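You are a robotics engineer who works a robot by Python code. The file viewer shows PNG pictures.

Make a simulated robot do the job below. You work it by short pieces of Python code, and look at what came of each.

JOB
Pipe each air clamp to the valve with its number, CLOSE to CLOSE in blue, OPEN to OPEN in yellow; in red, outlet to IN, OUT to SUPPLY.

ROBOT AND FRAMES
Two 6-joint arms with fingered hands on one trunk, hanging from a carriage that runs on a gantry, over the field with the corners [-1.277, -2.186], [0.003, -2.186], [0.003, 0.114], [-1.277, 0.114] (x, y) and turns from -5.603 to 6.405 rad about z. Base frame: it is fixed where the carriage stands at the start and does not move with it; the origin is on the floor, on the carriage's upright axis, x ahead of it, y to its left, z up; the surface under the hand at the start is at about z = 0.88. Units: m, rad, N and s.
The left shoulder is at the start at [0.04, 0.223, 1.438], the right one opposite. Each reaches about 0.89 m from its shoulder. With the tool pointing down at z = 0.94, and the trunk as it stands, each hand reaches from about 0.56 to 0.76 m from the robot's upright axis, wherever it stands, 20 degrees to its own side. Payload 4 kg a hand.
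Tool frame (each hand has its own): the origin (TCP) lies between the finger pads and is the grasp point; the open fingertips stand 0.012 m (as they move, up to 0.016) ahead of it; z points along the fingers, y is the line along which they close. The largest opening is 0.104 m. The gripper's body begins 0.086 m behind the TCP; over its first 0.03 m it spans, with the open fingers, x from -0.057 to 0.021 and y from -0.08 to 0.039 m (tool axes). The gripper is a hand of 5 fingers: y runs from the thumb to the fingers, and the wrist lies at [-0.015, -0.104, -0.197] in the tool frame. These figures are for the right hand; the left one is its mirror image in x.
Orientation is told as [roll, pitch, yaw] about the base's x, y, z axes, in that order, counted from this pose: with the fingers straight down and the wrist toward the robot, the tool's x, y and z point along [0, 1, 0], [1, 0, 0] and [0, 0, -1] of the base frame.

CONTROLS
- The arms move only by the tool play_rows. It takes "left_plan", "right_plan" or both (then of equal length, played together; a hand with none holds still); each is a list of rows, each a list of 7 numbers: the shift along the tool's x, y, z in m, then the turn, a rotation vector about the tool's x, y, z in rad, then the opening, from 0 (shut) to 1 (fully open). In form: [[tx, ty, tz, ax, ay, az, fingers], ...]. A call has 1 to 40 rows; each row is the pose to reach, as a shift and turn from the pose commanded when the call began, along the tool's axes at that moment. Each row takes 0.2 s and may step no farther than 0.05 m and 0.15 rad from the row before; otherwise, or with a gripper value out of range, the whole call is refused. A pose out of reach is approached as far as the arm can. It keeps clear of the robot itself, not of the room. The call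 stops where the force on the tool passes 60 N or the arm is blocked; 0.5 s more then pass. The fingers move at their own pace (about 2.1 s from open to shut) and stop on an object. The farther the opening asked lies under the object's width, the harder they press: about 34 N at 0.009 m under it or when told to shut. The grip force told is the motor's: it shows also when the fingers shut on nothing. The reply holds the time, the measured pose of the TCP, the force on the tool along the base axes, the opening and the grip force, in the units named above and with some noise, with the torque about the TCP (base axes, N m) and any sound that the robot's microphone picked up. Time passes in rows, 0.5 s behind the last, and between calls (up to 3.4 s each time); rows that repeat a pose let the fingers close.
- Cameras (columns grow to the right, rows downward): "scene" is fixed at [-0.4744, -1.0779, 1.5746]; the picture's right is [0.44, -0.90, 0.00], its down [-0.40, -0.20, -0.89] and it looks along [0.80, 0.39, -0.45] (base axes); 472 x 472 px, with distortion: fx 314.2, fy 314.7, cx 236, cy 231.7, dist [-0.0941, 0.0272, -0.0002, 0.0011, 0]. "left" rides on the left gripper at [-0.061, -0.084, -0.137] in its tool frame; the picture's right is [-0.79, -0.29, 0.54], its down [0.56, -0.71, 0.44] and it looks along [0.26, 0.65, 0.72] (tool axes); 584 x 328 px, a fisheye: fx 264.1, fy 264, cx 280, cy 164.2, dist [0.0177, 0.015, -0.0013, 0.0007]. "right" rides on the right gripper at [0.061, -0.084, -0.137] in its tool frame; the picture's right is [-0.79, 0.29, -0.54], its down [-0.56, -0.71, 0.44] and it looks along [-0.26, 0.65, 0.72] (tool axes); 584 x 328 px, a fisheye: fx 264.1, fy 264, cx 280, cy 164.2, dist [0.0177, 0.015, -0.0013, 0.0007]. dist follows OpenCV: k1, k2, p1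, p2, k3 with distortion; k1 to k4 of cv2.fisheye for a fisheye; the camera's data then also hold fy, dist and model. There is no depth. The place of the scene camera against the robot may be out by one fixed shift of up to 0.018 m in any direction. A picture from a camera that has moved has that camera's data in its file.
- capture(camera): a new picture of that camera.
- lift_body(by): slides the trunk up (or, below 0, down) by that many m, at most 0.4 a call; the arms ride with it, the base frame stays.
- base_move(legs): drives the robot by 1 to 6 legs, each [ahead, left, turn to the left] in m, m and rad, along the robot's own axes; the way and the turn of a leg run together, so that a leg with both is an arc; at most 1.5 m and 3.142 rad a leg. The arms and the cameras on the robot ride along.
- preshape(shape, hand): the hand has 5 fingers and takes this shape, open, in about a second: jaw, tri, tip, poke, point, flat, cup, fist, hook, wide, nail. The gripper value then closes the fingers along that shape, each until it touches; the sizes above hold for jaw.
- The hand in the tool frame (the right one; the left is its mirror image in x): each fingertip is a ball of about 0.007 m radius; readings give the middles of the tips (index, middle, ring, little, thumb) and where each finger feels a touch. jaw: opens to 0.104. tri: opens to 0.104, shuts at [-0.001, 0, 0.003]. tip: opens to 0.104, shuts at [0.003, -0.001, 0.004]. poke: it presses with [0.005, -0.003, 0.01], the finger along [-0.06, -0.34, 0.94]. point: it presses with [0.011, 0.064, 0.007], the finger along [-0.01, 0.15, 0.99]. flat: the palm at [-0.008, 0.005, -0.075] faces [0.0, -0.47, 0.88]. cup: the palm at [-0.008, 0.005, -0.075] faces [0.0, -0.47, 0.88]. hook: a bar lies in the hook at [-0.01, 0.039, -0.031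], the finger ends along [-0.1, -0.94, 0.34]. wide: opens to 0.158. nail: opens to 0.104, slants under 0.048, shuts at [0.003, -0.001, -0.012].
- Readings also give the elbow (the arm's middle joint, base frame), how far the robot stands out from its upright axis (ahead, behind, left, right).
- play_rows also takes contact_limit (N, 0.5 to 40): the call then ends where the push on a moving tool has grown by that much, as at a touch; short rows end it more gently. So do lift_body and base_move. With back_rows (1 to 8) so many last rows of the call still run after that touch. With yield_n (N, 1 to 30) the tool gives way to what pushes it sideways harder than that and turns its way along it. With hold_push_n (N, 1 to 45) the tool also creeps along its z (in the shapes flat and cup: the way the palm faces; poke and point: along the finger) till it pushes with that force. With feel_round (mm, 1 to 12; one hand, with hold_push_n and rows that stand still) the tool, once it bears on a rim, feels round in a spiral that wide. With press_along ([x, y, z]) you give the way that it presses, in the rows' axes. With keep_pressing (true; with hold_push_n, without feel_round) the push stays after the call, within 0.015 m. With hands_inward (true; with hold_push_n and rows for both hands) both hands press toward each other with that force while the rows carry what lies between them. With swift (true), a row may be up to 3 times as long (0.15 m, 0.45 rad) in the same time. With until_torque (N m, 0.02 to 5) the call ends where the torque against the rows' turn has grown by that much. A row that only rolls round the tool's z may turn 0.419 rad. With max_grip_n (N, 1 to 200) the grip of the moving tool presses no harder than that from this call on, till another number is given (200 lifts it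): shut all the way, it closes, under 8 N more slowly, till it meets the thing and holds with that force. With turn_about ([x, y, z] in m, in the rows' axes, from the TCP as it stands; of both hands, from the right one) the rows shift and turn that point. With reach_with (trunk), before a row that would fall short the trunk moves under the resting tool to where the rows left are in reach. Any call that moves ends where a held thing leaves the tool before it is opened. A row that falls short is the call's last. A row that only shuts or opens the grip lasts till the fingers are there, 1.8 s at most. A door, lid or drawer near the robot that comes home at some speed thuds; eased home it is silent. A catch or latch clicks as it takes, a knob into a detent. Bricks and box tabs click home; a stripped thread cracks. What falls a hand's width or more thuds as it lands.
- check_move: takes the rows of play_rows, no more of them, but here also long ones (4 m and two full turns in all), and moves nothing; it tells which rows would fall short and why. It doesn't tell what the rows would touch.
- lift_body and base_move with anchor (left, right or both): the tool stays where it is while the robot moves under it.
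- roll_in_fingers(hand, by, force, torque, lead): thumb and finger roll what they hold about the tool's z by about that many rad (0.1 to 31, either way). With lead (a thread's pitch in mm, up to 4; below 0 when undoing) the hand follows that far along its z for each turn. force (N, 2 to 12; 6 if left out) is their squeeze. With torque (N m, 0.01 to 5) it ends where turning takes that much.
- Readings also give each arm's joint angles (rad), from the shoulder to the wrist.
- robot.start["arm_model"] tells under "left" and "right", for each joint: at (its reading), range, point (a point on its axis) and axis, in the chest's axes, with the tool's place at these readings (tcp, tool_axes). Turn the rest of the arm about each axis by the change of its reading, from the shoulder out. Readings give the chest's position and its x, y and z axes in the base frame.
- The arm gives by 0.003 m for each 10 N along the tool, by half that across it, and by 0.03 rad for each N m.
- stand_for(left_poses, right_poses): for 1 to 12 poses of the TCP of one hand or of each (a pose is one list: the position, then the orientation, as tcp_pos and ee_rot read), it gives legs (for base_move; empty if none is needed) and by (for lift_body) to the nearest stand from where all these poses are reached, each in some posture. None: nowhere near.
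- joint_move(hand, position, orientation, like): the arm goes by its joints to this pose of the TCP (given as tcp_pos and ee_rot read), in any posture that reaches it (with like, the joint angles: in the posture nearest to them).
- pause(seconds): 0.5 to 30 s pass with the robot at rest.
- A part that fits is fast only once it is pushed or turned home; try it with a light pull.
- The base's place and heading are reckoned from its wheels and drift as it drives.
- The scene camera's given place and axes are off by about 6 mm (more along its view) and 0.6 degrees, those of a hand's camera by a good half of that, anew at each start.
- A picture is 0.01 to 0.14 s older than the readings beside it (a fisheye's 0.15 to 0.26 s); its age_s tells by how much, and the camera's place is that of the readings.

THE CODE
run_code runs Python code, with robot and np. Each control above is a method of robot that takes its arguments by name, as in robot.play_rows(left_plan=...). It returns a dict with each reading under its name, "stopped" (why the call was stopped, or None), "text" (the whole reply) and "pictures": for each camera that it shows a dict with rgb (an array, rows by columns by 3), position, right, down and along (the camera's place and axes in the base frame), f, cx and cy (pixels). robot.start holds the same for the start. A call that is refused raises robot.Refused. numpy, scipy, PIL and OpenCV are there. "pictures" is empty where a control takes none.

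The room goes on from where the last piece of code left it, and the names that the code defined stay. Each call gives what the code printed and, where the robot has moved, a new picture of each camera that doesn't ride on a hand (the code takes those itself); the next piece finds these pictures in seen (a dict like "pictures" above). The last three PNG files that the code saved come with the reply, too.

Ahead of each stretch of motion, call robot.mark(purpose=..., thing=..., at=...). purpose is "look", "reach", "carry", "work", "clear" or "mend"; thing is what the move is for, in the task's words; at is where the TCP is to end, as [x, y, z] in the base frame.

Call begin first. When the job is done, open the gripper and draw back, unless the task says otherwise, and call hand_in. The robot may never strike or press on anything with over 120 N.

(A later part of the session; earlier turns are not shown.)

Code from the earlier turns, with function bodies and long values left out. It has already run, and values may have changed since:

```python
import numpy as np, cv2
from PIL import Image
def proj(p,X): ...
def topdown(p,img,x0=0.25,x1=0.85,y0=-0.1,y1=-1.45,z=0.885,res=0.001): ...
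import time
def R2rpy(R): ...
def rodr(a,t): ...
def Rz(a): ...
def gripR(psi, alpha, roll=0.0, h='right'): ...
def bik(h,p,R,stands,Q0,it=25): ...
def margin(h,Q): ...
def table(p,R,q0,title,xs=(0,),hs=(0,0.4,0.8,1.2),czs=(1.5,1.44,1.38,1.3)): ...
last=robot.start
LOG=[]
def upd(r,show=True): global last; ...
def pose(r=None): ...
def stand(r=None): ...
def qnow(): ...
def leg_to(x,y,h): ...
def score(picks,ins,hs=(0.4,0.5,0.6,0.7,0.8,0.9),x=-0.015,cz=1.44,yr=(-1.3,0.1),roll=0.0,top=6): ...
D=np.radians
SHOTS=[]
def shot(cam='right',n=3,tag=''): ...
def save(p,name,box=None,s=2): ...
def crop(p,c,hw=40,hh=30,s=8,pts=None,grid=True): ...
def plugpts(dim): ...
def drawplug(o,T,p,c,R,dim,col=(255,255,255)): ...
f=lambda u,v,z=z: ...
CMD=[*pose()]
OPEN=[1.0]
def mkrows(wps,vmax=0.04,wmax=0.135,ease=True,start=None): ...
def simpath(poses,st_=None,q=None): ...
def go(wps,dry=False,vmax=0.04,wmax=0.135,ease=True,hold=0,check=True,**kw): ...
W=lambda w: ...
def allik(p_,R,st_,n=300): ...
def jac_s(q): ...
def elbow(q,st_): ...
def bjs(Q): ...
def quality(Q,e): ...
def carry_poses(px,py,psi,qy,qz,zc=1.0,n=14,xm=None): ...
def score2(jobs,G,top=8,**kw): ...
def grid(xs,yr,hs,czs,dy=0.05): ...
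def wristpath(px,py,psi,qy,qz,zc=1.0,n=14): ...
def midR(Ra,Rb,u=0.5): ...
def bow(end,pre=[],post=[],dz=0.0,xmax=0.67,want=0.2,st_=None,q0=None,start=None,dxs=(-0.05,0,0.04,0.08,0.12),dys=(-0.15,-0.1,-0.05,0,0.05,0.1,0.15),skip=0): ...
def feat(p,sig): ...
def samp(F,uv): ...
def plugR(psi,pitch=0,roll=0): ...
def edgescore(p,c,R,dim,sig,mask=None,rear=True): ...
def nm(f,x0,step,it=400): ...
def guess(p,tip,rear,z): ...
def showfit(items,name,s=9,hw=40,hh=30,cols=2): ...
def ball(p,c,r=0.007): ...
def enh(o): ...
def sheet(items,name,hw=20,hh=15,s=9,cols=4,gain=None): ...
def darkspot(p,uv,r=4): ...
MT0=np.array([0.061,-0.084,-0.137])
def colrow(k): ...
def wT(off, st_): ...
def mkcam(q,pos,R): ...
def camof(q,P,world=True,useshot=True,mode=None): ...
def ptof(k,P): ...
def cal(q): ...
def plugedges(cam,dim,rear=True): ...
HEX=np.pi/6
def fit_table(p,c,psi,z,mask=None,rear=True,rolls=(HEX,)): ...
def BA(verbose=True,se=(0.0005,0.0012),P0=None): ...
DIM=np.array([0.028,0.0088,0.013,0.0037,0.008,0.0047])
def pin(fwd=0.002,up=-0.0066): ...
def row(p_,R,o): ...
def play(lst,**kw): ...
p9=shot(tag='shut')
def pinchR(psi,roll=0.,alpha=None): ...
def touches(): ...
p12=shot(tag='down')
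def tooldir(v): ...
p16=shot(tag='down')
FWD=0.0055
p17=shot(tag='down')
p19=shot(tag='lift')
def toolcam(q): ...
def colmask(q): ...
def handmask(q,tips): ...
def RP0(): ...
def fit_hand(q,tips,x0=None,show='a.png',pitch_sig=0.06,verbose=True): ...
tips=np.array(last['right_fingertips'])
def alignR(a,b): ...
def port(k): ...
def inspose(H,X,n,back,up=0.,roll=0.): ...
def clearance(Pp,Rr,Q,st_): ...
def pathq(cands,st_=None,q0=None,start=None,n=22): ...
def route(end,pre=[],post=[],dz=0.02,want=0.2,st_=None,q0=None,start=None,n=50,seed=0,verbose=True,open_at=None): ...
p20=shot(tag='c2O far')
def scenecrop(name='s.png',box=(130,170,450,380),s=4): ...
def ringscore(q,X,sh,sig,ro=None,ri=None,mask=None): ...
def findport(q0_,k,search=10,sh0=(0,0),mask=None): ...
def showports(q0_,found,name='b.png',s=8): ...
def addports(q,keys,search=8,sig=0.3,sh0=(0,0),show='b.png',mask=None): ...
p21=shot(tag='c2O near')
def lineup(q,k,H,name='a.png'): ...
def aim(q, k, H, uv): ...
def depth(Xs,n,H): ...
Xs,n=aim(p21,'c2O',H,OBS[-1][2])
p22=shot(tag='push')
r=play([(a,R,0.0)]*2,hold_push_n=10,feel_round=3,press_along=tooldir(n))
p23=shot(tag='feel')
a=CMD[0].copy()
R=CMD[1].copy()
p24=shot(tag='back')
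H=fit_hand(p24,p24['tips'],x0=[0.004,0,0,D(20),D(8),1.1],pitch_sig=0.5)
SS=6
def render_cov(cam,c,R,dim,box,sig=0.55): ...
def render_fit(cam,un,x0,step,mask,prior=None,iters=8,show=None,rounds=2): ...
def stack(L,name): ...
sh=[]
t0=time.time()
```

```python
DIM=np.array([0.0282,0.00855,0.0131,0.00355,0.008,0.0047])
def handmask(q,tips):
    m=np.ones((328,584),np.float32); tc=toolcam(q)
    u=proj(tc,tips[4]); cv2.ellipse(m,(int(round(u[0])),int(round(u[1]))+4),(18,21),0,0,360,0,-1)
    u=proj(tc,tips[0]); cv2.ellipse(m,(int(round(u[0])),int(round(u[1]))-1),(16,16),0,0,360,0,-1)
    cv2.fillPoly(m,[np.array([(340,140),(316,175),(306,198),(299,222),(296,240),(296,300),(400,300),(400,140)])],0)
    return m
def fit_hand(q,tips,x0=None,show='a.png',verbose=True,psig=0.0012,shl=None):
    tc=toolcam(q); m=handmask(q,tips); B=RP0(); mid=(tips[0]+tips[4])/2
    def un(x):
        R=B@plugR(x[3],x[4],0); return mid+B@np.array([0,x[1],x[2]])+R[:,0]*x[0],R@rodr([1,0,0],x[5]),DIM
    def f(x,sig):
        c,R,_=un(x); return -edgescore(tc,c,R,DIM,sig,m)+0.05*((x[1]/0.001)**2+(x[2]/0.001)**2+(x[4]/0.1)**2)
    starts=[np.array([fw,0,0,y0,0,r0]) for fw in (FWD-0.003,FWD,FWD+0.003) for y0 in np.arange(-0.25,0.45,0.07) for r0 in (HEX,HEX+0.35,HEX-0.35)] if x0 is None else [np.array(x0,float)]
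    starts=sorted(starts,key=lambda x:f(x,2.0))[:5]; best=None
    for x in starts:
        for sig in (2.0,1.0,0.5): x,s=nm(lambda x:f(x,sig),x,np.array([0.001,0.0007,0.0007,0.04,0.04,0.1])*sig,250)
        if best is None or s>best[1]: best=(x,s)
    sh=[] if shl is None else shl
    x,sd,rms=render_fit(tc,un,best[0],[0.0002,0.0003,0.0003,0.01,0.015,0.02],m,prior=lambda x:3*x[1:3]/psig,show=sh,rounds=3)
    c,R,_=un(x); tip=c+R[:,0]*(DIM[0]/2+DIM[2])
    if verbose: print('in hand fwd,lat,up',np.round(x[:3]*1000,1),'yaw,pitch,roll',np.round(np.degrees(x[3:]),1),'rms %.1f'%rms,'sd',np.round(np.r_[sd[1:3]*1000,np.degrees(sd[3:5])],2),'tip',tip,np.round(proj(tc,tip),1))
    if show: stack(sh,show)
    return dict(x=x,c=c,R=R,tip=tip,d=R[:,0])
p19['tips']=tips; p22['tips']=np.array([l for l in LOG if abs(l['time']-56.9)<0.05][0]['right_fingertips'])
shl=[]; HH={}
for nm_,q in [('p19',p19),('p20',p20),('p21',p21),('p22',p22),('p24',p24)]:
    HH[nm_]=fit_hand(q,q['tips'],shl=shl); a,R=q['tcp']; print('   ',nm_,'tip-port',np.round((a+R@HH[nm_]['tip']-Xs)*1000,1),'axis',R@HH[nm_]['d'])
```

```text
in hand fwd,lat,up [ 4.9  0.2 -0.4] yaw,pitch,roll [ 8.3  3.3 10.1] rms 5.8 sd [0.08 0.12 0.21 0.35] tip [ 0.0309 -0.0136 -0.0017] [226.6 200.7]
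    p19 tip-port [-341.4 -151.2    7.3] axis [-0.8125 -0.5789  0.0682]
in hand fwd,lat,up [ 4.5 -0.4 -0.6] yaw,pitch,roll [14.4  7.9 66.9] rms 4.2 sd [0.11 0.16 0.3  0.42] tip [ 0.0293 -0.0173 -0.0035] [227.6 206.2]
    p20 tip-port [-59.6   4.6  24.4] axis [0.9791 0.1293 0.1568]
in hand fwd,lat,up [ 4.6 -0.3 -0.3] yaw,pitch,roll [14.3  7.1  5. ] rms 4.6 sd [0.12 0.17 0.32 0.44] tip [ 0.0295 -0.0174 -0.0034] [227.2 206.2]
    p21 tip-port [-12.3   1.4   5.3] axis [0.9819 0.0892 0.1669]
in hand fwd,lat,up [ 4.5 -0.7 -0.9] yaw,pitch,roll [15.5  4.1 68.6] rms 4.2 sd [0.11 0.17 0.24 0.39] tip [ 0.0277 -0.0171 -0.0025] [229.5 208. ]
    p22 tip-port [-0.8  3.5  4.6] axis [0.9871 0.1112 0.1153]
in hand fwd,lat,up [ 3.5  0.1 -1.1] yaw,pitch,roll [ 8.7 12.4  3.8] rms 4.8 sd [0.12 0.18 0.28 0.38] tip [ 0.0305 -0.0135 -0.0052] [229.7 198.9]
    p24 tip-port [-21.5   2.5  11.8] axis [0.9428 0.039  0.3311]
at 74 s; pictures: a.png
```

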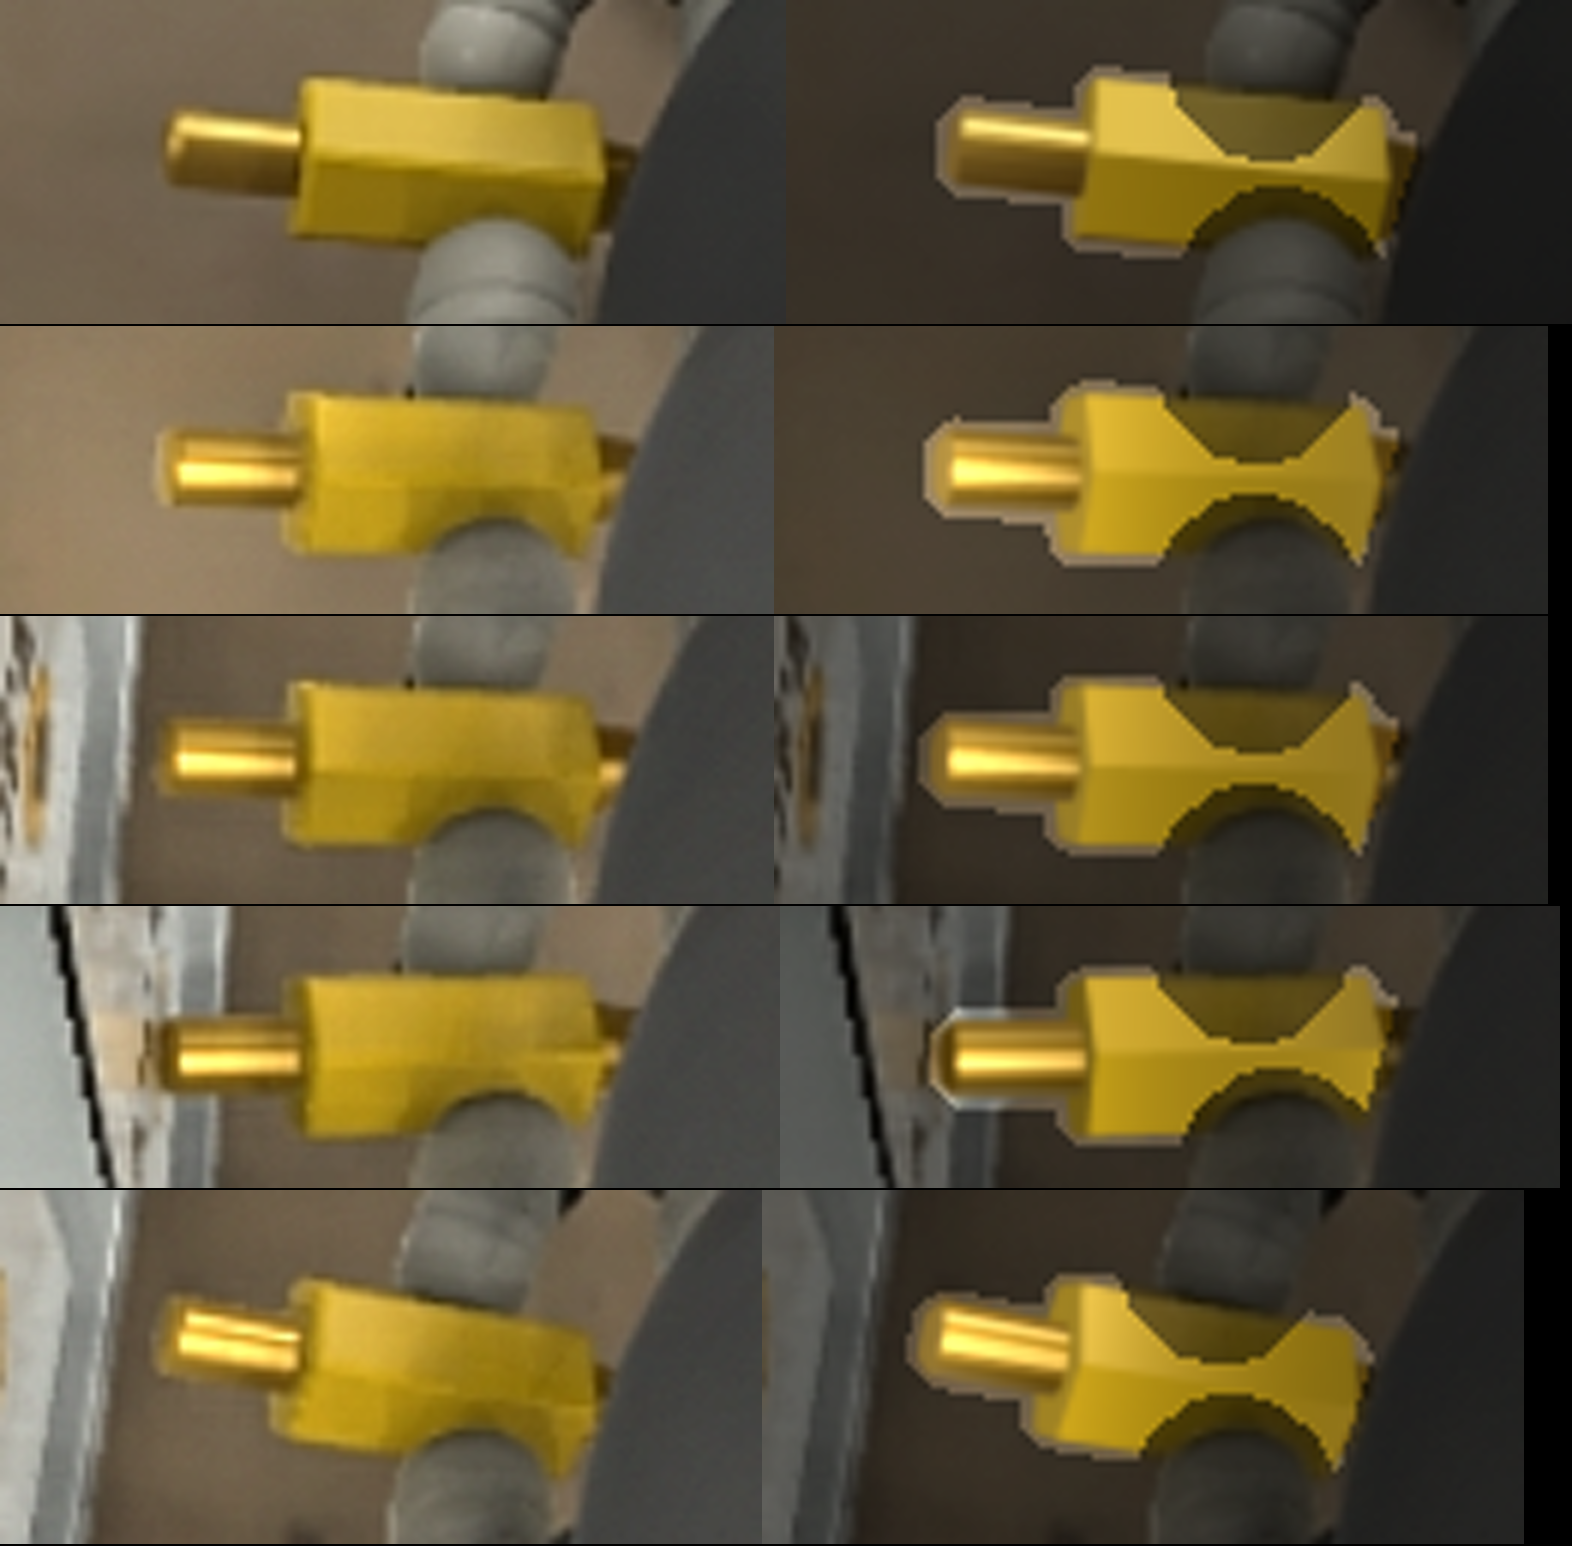

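```python
addports(p24,('c2C','c2O'),search=5,show='b.png'); PAR=BA(verbose=p20['id'])
H=fit_hand(p24,p24['tips'],x0=HH['p24']['x'],show=None)
X,n=port('c2O'); e=inspose(H,X,n,0.035,roll=D(8)); print(X,e[0],R2rpy(e[1]),'camera',e[0]+e[1]@MT0)
robot.mark(purpose='mend',thing='yellow hose',at=[float(v) for v in e[0]])
go([(*e,0.0)],vmax=0.015,wmax=0.08,hold=2,max_grip_n=12); touches()
def look(tag):
    q=shot(n=4,tag=tag); q['tips']=np.array(last['right_fingertips']); return q
p25=look('c2O 35'); H=fit_hand(p25,p25['tips'],x0=H['x']); save(p25,'r2.png')
```

```text
c2C [178.5 152.6] shift [1.3 1.5] score 11.6
   c2O [199.9 200.8] shift [1.2 1.2] score 8.7
21 right c2O far rms 0.08 e [-0.   1.1 -0.5  0.8  0.1  0.3] []
22 right c2O near rms 0.15 e [-0.3 -0.5  0.3 -0.4  0.4 -0.2] []
25 right back rms 0.04 e [ 0.4 -0.2  0.3 -0.2 -0.4  0.1] []
cost 23.921240790938462
m [-0.0037 -0.001   0.0027  0.0066 -0.0034  0.0008] +- [0.0011 0.001  0.0014 0.002  0.002  0.0039]
x [ 0.717 -0.006] +- [0.0023 0.0053]
z [0.9257 0.9759] +- [0.0015 0.0015]
zt [0.8802] +- [0.0006]
y [-0.2432 -0.3739 -0.5299 -0.5801 -0.6303 -0.6805 -0.7307 -0.8867 -1.0179 -1.0999 -1.1485 -1.2353] +- [0.0019 0.0016 0.0017 0.0017 0.0019 0.0021 0.0024 0.0029 0.0035 0.004  0.0043 0.0048]
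s1 [0.0007 0.0004 0.0021] +- [0.0018 0.0019 0.0027]
in hand fwd,lat,up [ 3.6  0.2 -1. ] yaw,pitch,roll [ 8.9 13.1  3.4] rms 4.8 sd [0.12 0.18 0.32 0.41] tip [ 0.0307 -0.0137 -0.0056] [229.6 198.8]
[ 0.7134 -0.2451  0.9257] [ 0.6463 -0.2468  0.9144] [ 0.1265  0.1469 -1.9112] camera [ 0.7077 -0.2027  1.0687]
rows 7 max err 0.0000 min margin 0.18 max dq 0.07 end q [ 0.47  0.22  1.01 -0.19 -1.83  2.52]
t 75.6 stop None | tcp [ 0.6462 -0.2496  0.917 ] rpy [0.125, 0.149, -1.909] F [-1.0, 0.7, -0.3] T [-0.03, -0.01, 0.02] w 0.0049 g 5.2
    left_mean force : [-0.06, -0.26, 0.13]
    right_mean force : [-0.24, 0.49, -0.4]
    right_touch : [[0.005, 0.0039, -0.011], None, None, None, [-0.0011, -0.0094, -0.0119]]
    right joints allow a turn about the tool's z of : [0.524, -5.236]
tips tool [ 0.0071  0.0082 -0.0111 -0.0041 -0.0156 -0.0116] world [ 0.6483 -0.2608  0.9275  0.6456 -0.2348  0.9302]
  touch 0 [0.005, 0.0039, -0.011] rel [-0.0021 -0.0043  0.0001] world [ 0.6477 -0.256   0.9278]
  touch 4 [-0.0011, -0.0094, -0.0119] rel [ 0.003   0.0062 -0.0003] world [ 0.6463 -0.2416  0.9299]
in hand fwd,lat,up [ 3.2  0.1 -0. ] yaw,pitch,roll [ 2.4 -7.   8.1] rms 5.3 sd [0.14 0.25 0.51 0.92] tip [ 0.0271 -0.0101  0.0039] [230.9 202.3]
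at 76 s; pictures: scene, b.png, a.png, r2.png
```

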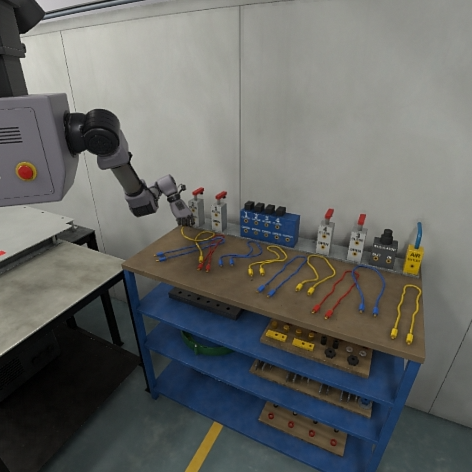

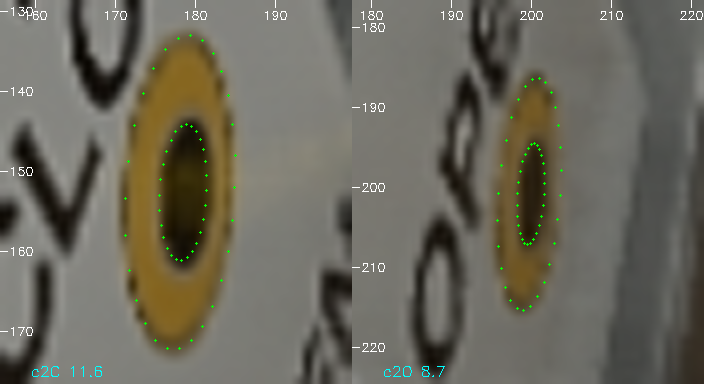

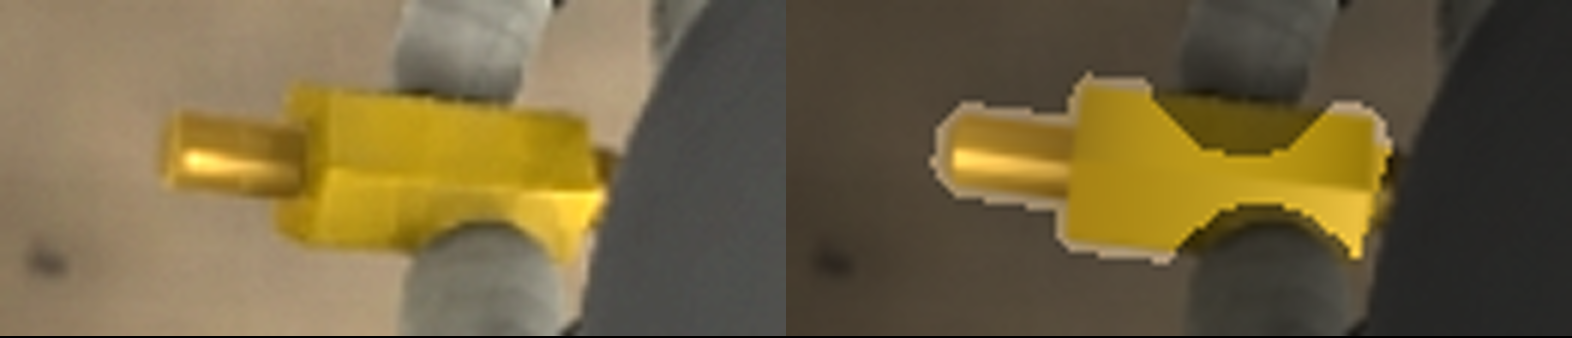

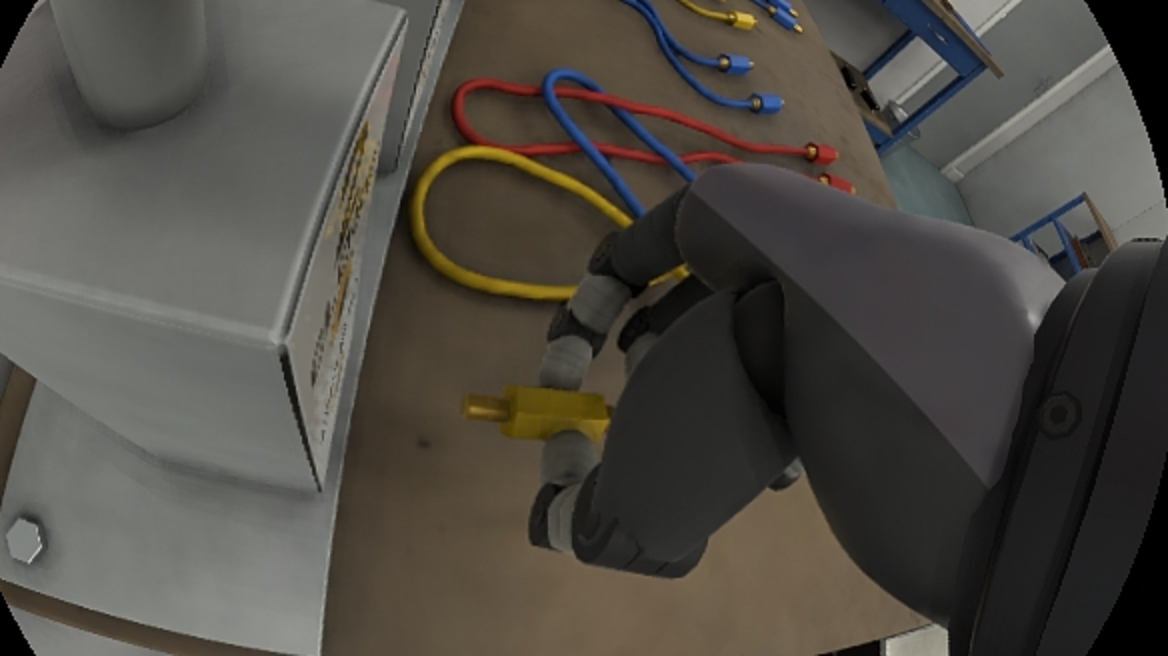

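```python
a,R=pose(); tips=np.array(last['right_fingertips']); mid=a+R@((tips[0]+tips[4])/2); print(mid)
Rn=gripR(0,D(10),0.0)@Rz(D(15)); tgt=np.array([0.63,-0.247,0.8895])-Rn@((tips[0]+tips[4])/2)
robot.mark(purpose='mend',thing='yellow hose',at=[float(v) for v in tgt])
go([(tgt+[0.003,0,0.012],Rn,0.0),(tgt,Rn,0.0)],vmax=0.012,wmax=0.06)
al=D(10); PROLL=D(-2)
up_=np.array([0.615,-0.247,0.945]); Ru=gripR(0,al,PROLL)
play([(tgt,Rn,W(0.028)),(tgt+[0,0,0.008],Rn,W(0.028)),(tgt+[-0.003,0,0.03],midR(Rn,Ru,0.35),W(0.03)),(up_-[0,0,0.012],midR(Rn,Ru,0.7),W(0.04)),(up_,Ru,W(0.05))])
upd(robot.preshape(shape='tri',hand='right')); OPEN[0]=1.0
p26=look('regrip'); save(p26,'r2.png'); scenecrop(box=(130,150,310,300),s=6);
```

```text
[ 0.6469 -0.2478  0.9289]
rows 6 max err 0.0000 min margin 0.19 max dq 0.06 end q [ 0.45  0.15  0.88 -0.35 -1.72  2.52]
t 77.2 stop None | tcp [ 0.6311 -0.2514  0.8794] rpy [0.17, 0.049, -1.828] F [0.4, 0.6, 0.2] T [0.0, 0.0, 0.02] w 0.005 g 5.4
    right_touch : [[0.0051, 0.0046, -0.0107], None, None, None, [-0.0012, -0.0094, -0.0122]]
    right joints allow a turn about the tool's z of : [0.524, -5.236]
t 79.7 stop None | tcp [ 0.616  -0.2499  0.9469] rpy [0.178, -0.038, -1.572] F [0.1, 0.5, -0.3] T [-0.02, -0.01, -0.02] w 0.0519 g 0.1
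    right joints allow a turn about the tool's z of : [0.349, -4.363]
t 80.7 stop None | tcp [ 0.616  -0.2499  0.9466] rpy [0.175, -0.037, -1.573] F [1.1, -0.7, -0.4] T [0.02, 0.01, 0.01] w 0.0965 g 0.0
at 81 s; pictures: scene, r2.png, s.png
```

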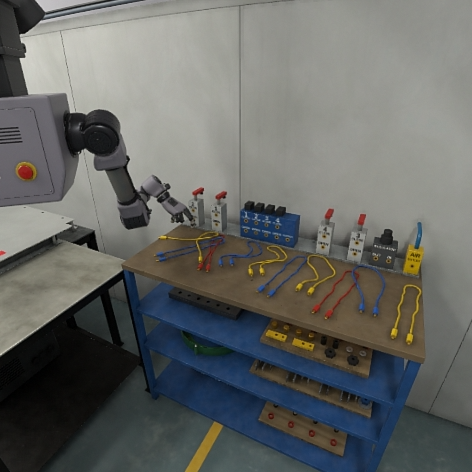

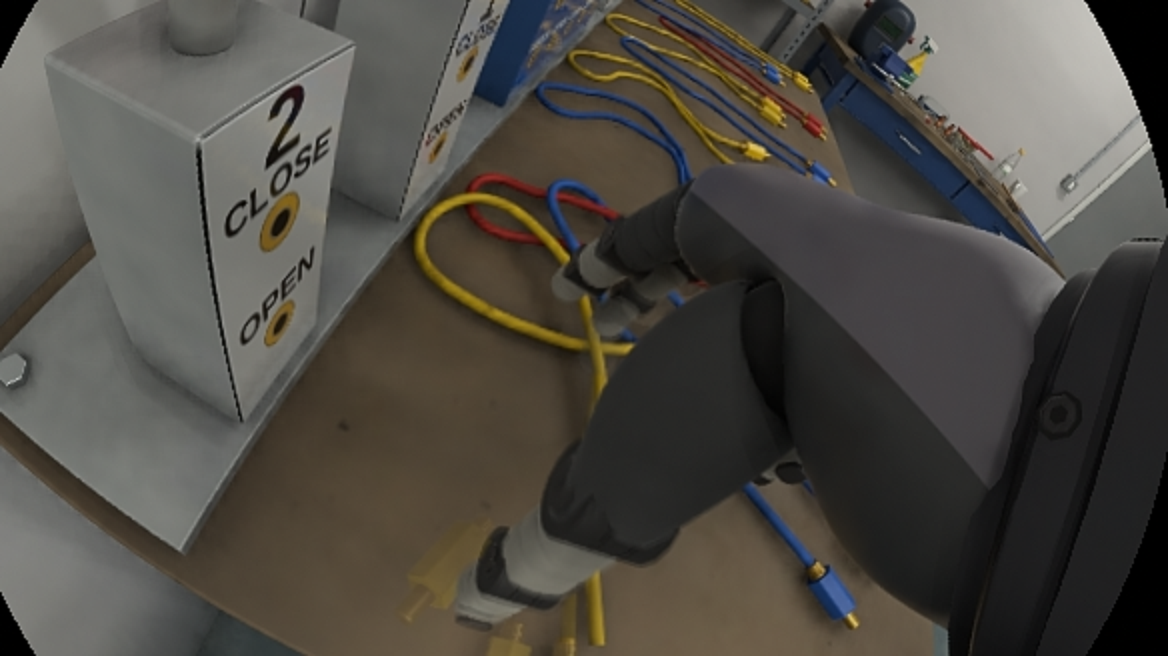

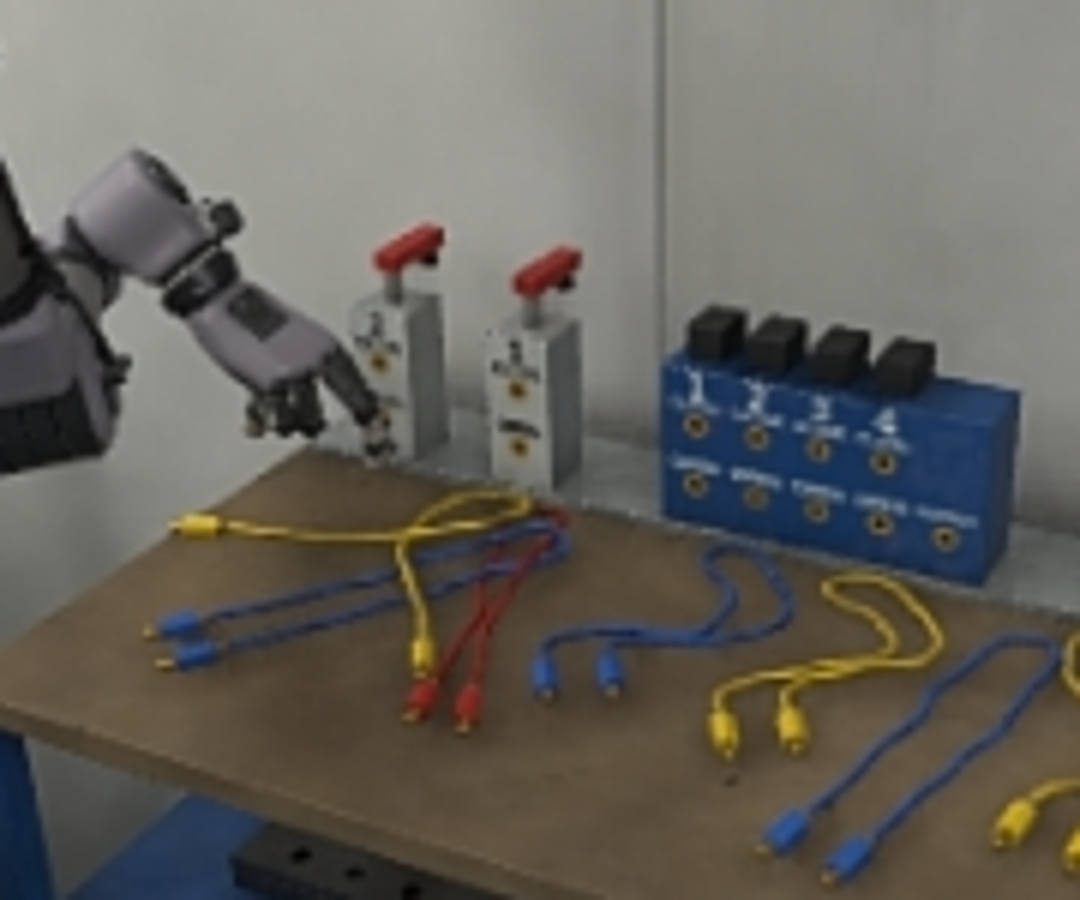

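```python
def scene_td(name='t.png',**kw):
    q=shot('scene',8); SHOTS.pop(); qc=camof(q,PAR); Image.fromarray(topdown(qc,q['rgb'],z=0.886,**kw)).save(name); return qc
Sq=scene_td(x0=0.27,x1=0.77,y0=-0.1,y1=-0.8,res=0.0006)
p27=look('regrip'); save(p27,'r2.png'); print(p27['age_s'])
```

```text
0.244
at 81 s; pictures: t.png, r2.png
```

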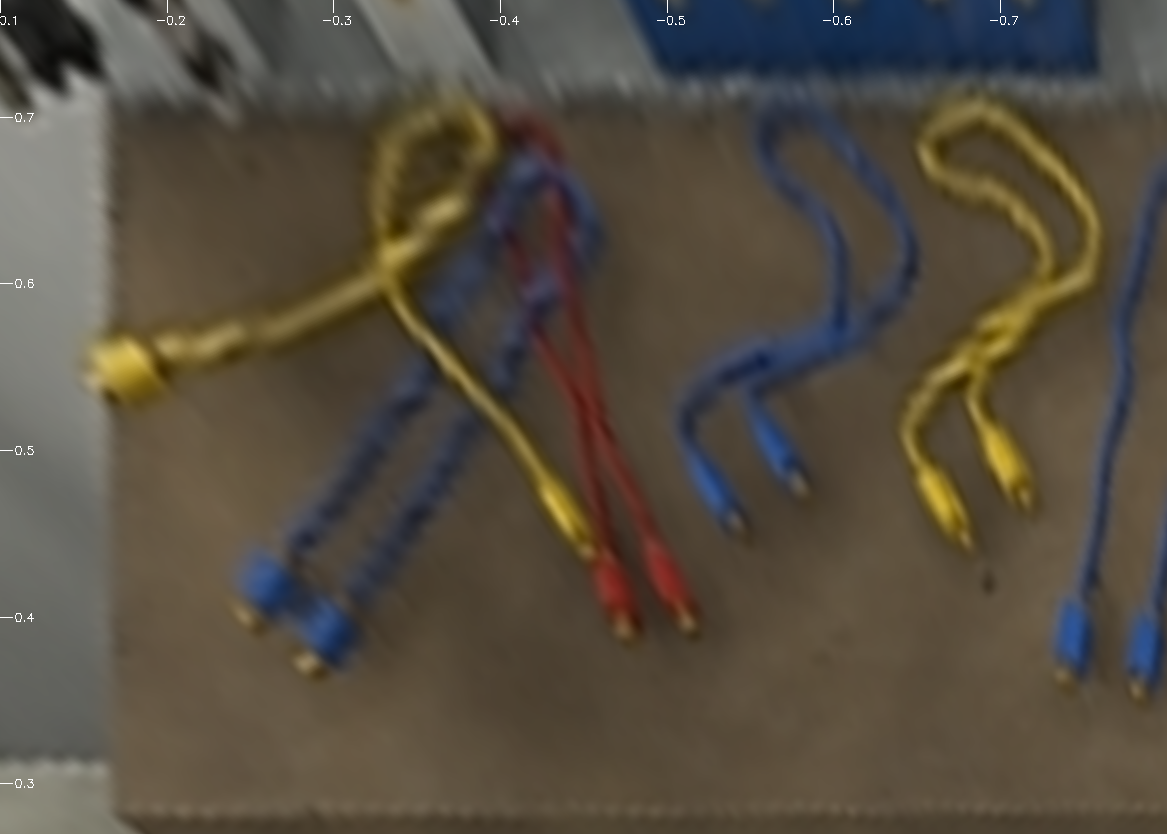

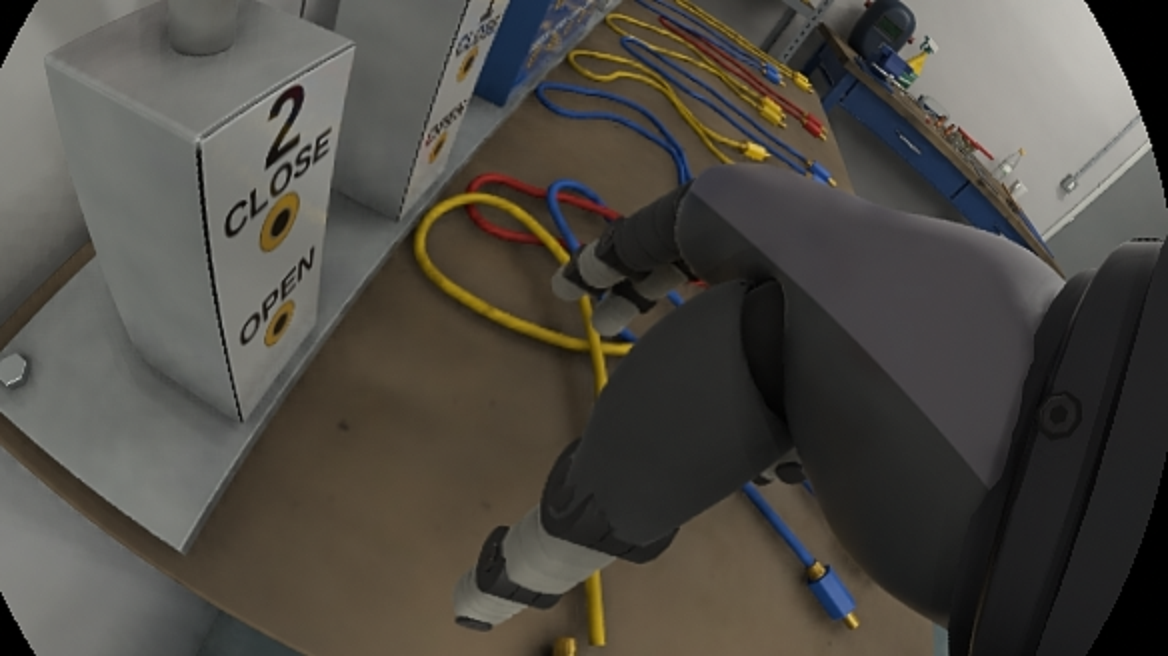

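```python
def pin(fwd,up): return np.array([fwd*np.cos(al)+up*np.sin(al),0,fwd*np.sin(al)-up*np.cos(al)])
FWD=0.0018; PIN=pin(FWD,-0.0052); ZP=0.887; print(PIN)
def RP0(): return gripR(0,al,PROLL).T
def pregrasp(c,psi,h=0.045):
    Rg=gripR(psi,al,PROLL); return np.r_[c[:2],ZP]-Rg@PIN+[0,0,h],Rg
e=pregrasp([0.548,-0.178],D(100))
robot.mark(purpose='mend',thing='yellow hose',at=[float(v) for v in e[0]])
go(route((*e,W(0.034)),dz=0.005),hold=1)
p28=look('pre'); save(p28,'r2.png')
```

```text
[0.0009 0.     0.0054]
route [0. 0. 0. 0. 0. 0.] q min 0.16 len 0.10 rows 18 clear 0.047
rows 18 max err 0.0000 min margin 0.16 max dq 0.13 end q [-0.19  0.2   1.88 -0.08 -1.04  0.71]
t 85.0 stop None | tcp [ 0.5496 -0.181   0.9388] rpy [0.175, -0.032, 0.174] F [0.4, 0.4, 0.5] T [0.0, 0.03, 0.01] w 0.0335 g 0.0
    right joints allow a turn about the tool's z of : [1.745, -2.618]
at 85 s; pictures: scene, r2.png
```

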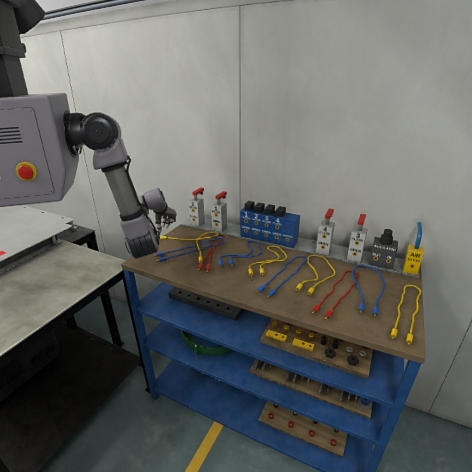

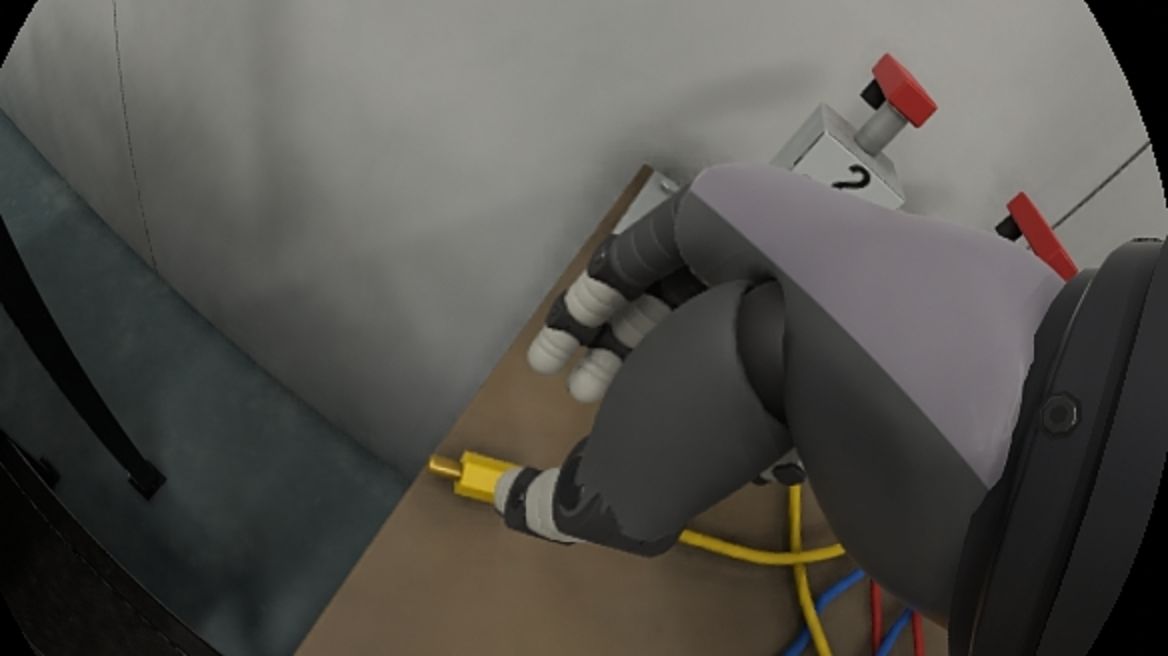

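```python
def openmask(q):
    # hides the hand (tri shape, about 33 mm open)
    m=np.ones((328,584),np.float32)
    cv2.fillPoly(m,[np.array([(345,85),(297,118),(262,172),(264,188),(282,190),(283,201),(296,204),(291,217),(278,231),(256,230),(245,243),(248,260),(262,271),(330,281),(345,270),(400,240),(420,280),(475,328),(584,328),(584,100),(370,78)])],0); return m
def fit_lying(q0_,tip,rear,show='a.png',mask=None):
    q=cal(q0_); m=openmask(q0_) if mask is None else mask
    c_,ps_,ro,s=fit_table(q,*guess(q,tip,rear,ZP),ZP,mask=m,rolls=(HEX,0.15,0.85)); sh=[]
    un=lambda x:(np.r_[x[:2],ZP+x[5]],plugR(x[2],x[3],x[4]),DIM)
    x,sd,rms=render_fit(q,un,np.r_[c_[:2],ps_,0,ro,0],[0.0002,0.0002,0.008,0.015,0.02,0.0004],m,prior=lambda x:np.array([3*x[3]/0.03,3*x[5]/0.0007]),show=sh)
    if show: stack(sh,show)
    print('lying',x[:2],'dz %.1f'%(x[5]*1000),'psi,pitch,roll',np.round(np.degrees(x[2:5]),1),'rms %.1f'%rms); return np.r_[x[:2],ZP+x[5]],x[2]
c,psi=fit_lying(p28,(216.5,231.5),(276,248))
def descend(c,psi,w=0.03,**kw):
    Rg=gripR(psi,al,PROLL); g=np.r_[c[:2],ZP]-Rg@PIN
    go([(g+[0,0,0.02],Rg,W(w))],vmax=0.014,ease=False,check=False) if False else None
    go([(g+[0,0,0.02],Rg,W(w)),(g+[0,0,0.008],Rg,W(w)),(g+[0,0,-0.004],Rg,W(w))],vmax=0.005,wmax=0.06,ease=False,contact_limit=3.0,check=False,**kw); print('planned',g); touches(); return g
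robot.mark(purpose='reach',thing='yellow hose',at=[float(v) for v in np.r_[c[:2],0.892]])
g=descend(c,psi)
p29=look('down'); save(p29,'r.png',(180,130,380,300),6)
```

```text
lying [ 0.545  -0.1807] dz 0.0 psi,pitch,roll [111.9  -0.5  35.8] rms 5.8
t 87.8 stop stopped in row 10 (right hand): the force on the tool changed by as much as was asked; the commanded pose now lies on the row's line, as far along as the tool got | tcp [ 0.5457 -0.1845  0.8931] rpy [0.171, -0.031, 0.382] F [0.1, 0.0, 1.3] T [0.02, -0.03, -0.01] w 0.0299 g 0.1
    right_touch : [None, [-0.0143, 0.0199, 0.0112], None, None, None]
    right joints allow a turn about the tool's z of : [2.269, -2.618]
    stopped in row 10 (right hand) : the force on the tool changed by as much as was asked; the commanded pose now lies on the row's line, as far along as the tool got
planned [ 0.5455 -0.1825  0.8922]
tips tool [ 0.0087  0.023   0.0044 -0.0001 -0.0239  0.0035] world [ 0.5636 -0.1672  0.891   0.5234 -0.1929  0.8889]
  touch 1 [-0.0143, 0.0199, 0.0112] rel [-0.0042 -0.0017  0.0073] world [ 0.5691 -0.1882  0.8803]
at 88 s; pictures: scene, a.png, r.png
```

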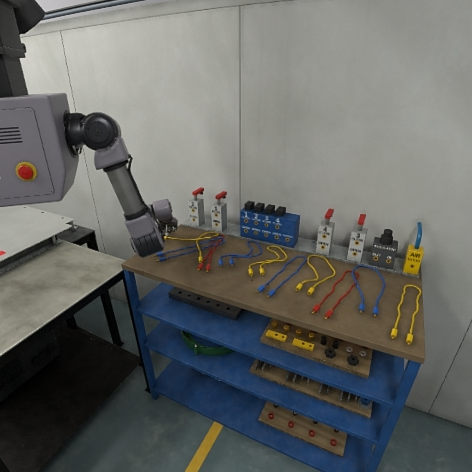

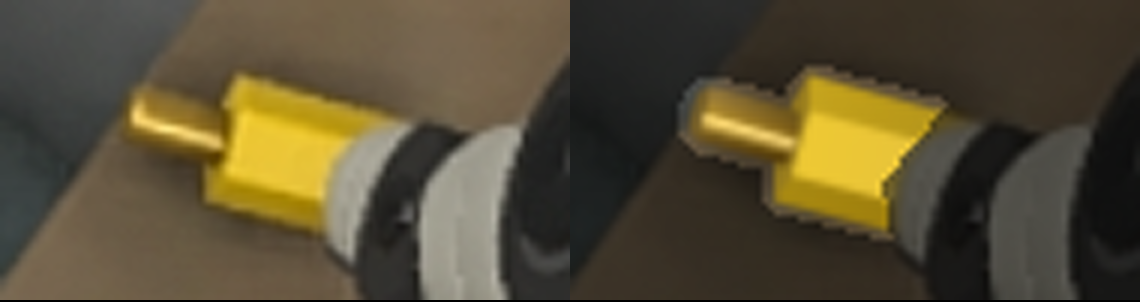

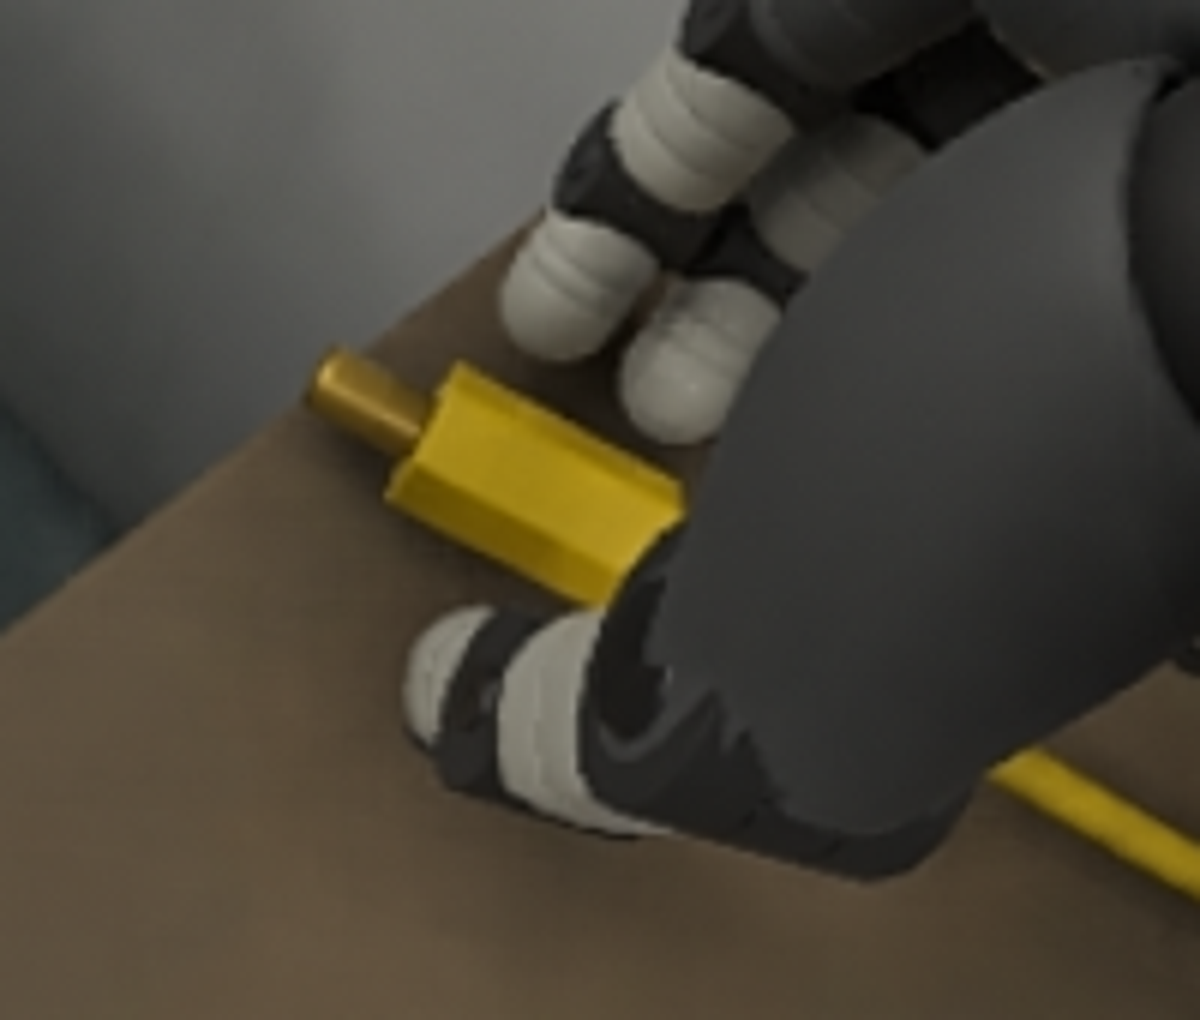

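```python
a=CMD[0].copy(); R=CMD[1].copy()
play([(a,R,W(0.03)),(a,R,0.0),(a,R,0.0),(a,R,0.0)],max_grip_n=20,hold_push_n=4,press_along=tooldir([0,0,-1]))
touches(); print(last['right_fingertips'][1])
p30=look('shut'); save(p30,'r.png',(180,130,380,300),6)
```

```text
t 89.5 stop None | tcp [ 0.5487 -0.1844  0.892 ] rpy [0.175, -0.037, 0.383] F [0.1, 0.2, 3.5] T [-0.01, -0.04, 0.02] w 0.0103 g 20.3
    left_mean force : [-0.03, -0.08, 0.12]
    right_mean force : [0.49, -0.07, 3.3]
    right_touch : [[0.0061, 0.0075, 0.0056], [-0.0106, 0.0085, 0.0065], None, None, [0.0004, -0.0065, 0.0013]]
    right joints allow a turn about the tool's z of : [2.269, -2.793]
tips tool [ 0.0065  0.0123  0.0042 -0.0003 -0.0124  0.003 ] world [ 0.5575 -0.1731  0.8895  0.5372 -0.1888  0.8885]
  touch 0 [0.0061, 0.0075, 0.0056] rel [-0.0004 -0.0048  0.0014] world [ 0.5532 -0.1751  0.8878]
  touch 1 [-0.0106, 0.0085, 0.0065] rel [-0.0002 -0.0048  0.0042] world [ 0.5603 -0.1897  0.8841]
  touch 4 [0.0004, -0.0065, 0.0013] rel [ 0.0007  0.0059 -0.0017] world [ 0.5425 -0.1862  0.8905]
[-0.0104, 0.0133, 0.0023]
at 89 s; pictures: scene, r.png
```

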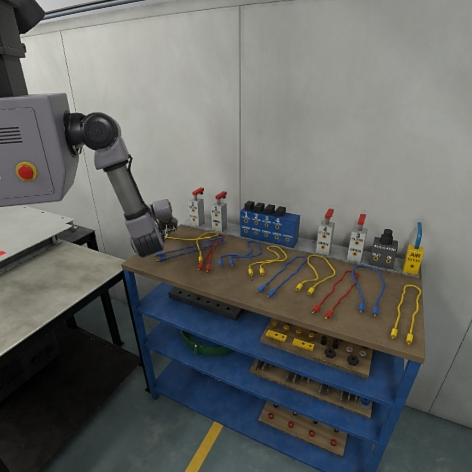

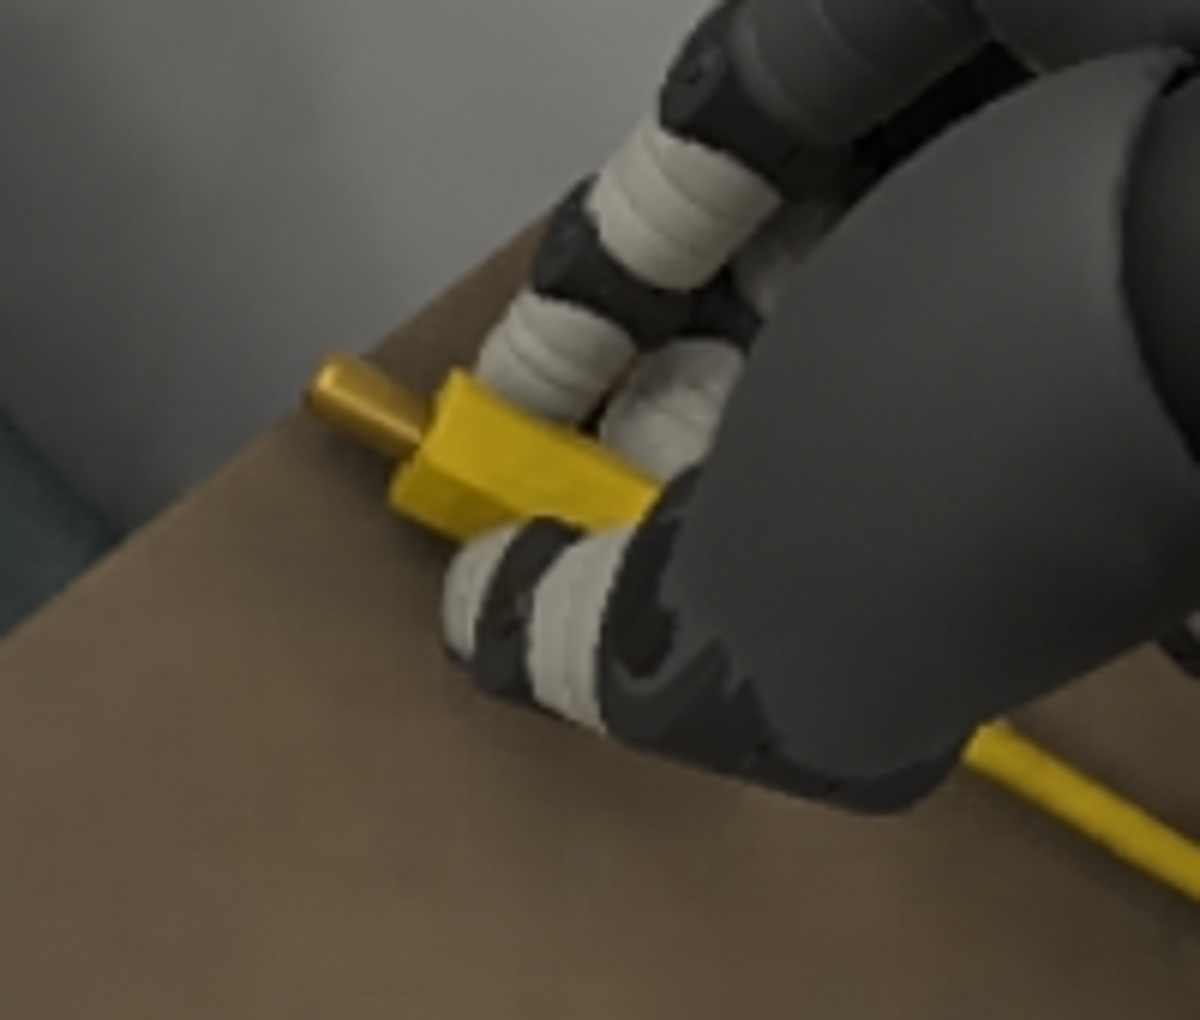

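```python
def Hnom():
    B=RP0(); return dict(c=PIN.copy(),R=B,d=B[:,0],tip=PIN+B[:,0]*(DIM[0]/2+DIM[2]),x=np.array([0,0,0,0,0,HEX]))
def inspose(H,X,n,back,up=0.,roll=0.):
    R=gripR(0,al,roll); R=alignR(R@H['d'],n)@R
    return X-back*n+[0,0,up]-R@H['tip'],R
H=Hnom(); X,n=port('c2O'); e=inspose(H,X,n,0.042,0.004,roll=D(8)); print(e[0],'camera',e[0]+e[1]@MT0)
a=CMD[0].copy(); R=CMD[1].copy()
wps=route((*e,0.0),pre=[(a+[0,0,0.012],R,0.0),(a+[0.003,-0.003,0.035],midR(R,e[1],0.05),0.0)],dz=0.012)
robot.mark(purpose='carry',thing='yellow hose',at=[float(v) for v in e[0]])
go(wps,vmax=0.03,hold=2); touches(); print(last['right_fingertips'][1])
p31=look('c2O 42'); save(p31,'r2.png'); save(p31,'r.png',(140,130,340,300),6)
```

```text
[ 0.6424 -0.2461  0.9349] camera [ 0.6784 -0.183   1.0906]
route [0. 0. 0. 0. 0. 0.] q min 0.23 len 0.15 rows 17 clear 0.022
rows 17 max err 0.0000 min margin 0.23 max dq 0.14 end q [ 0.33  0.21  1.27 -0.31 -1.78  2.22]
t 93.5 stop None | tcp [ 0.6411 -0.2459  0.9351] rpy [0.171, 0.141, -1.567] F [0.1, -0.9, -0.1] T [0.01, 0.04, 0.03] w 0.0091 g 14.0
    left_mean force : [-0.12, -0.32, 0.47]
    right_mean force : [-0.04, 0.45, -0.04]
    right_touch : [[0.0059, 0.0062, 0.0051], [-0.01, 0.0068, 0.0033], None, None, [-0.0004, -0.0087, 0.003]]
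    right joints allow a turn about the tool's z of : [0.873, -5.061]
tips tool [ 0.0053  0.0107  0.0045  0.     -0.0134  0.0031] world [ 0.6471 -0.256   0.9301  0.6416 -0.2322  0.934 ]
  touch 0 [0.0059, 0.0062, 0.0051] rel [ 0.0006 -0.0045  0.0006] world [ 0.6478 -0.2514  0.9302]
  touch 1 [-0.01, 0.0068, 0.0033] rel [ 0.0006 -0.0049 -0.0004] world [ 0.6318 -0.252   0.9292]
  touch 4 [-0.0004, -0.0087, 0.003] rel [-0.0004  0.0047 -0.0001] world [ 0.6412 -0.2369  0.9333]
[-0.0106, 0.0117, 0.0037]
at 93 s; pictures: scene, r2.png, r.png
```

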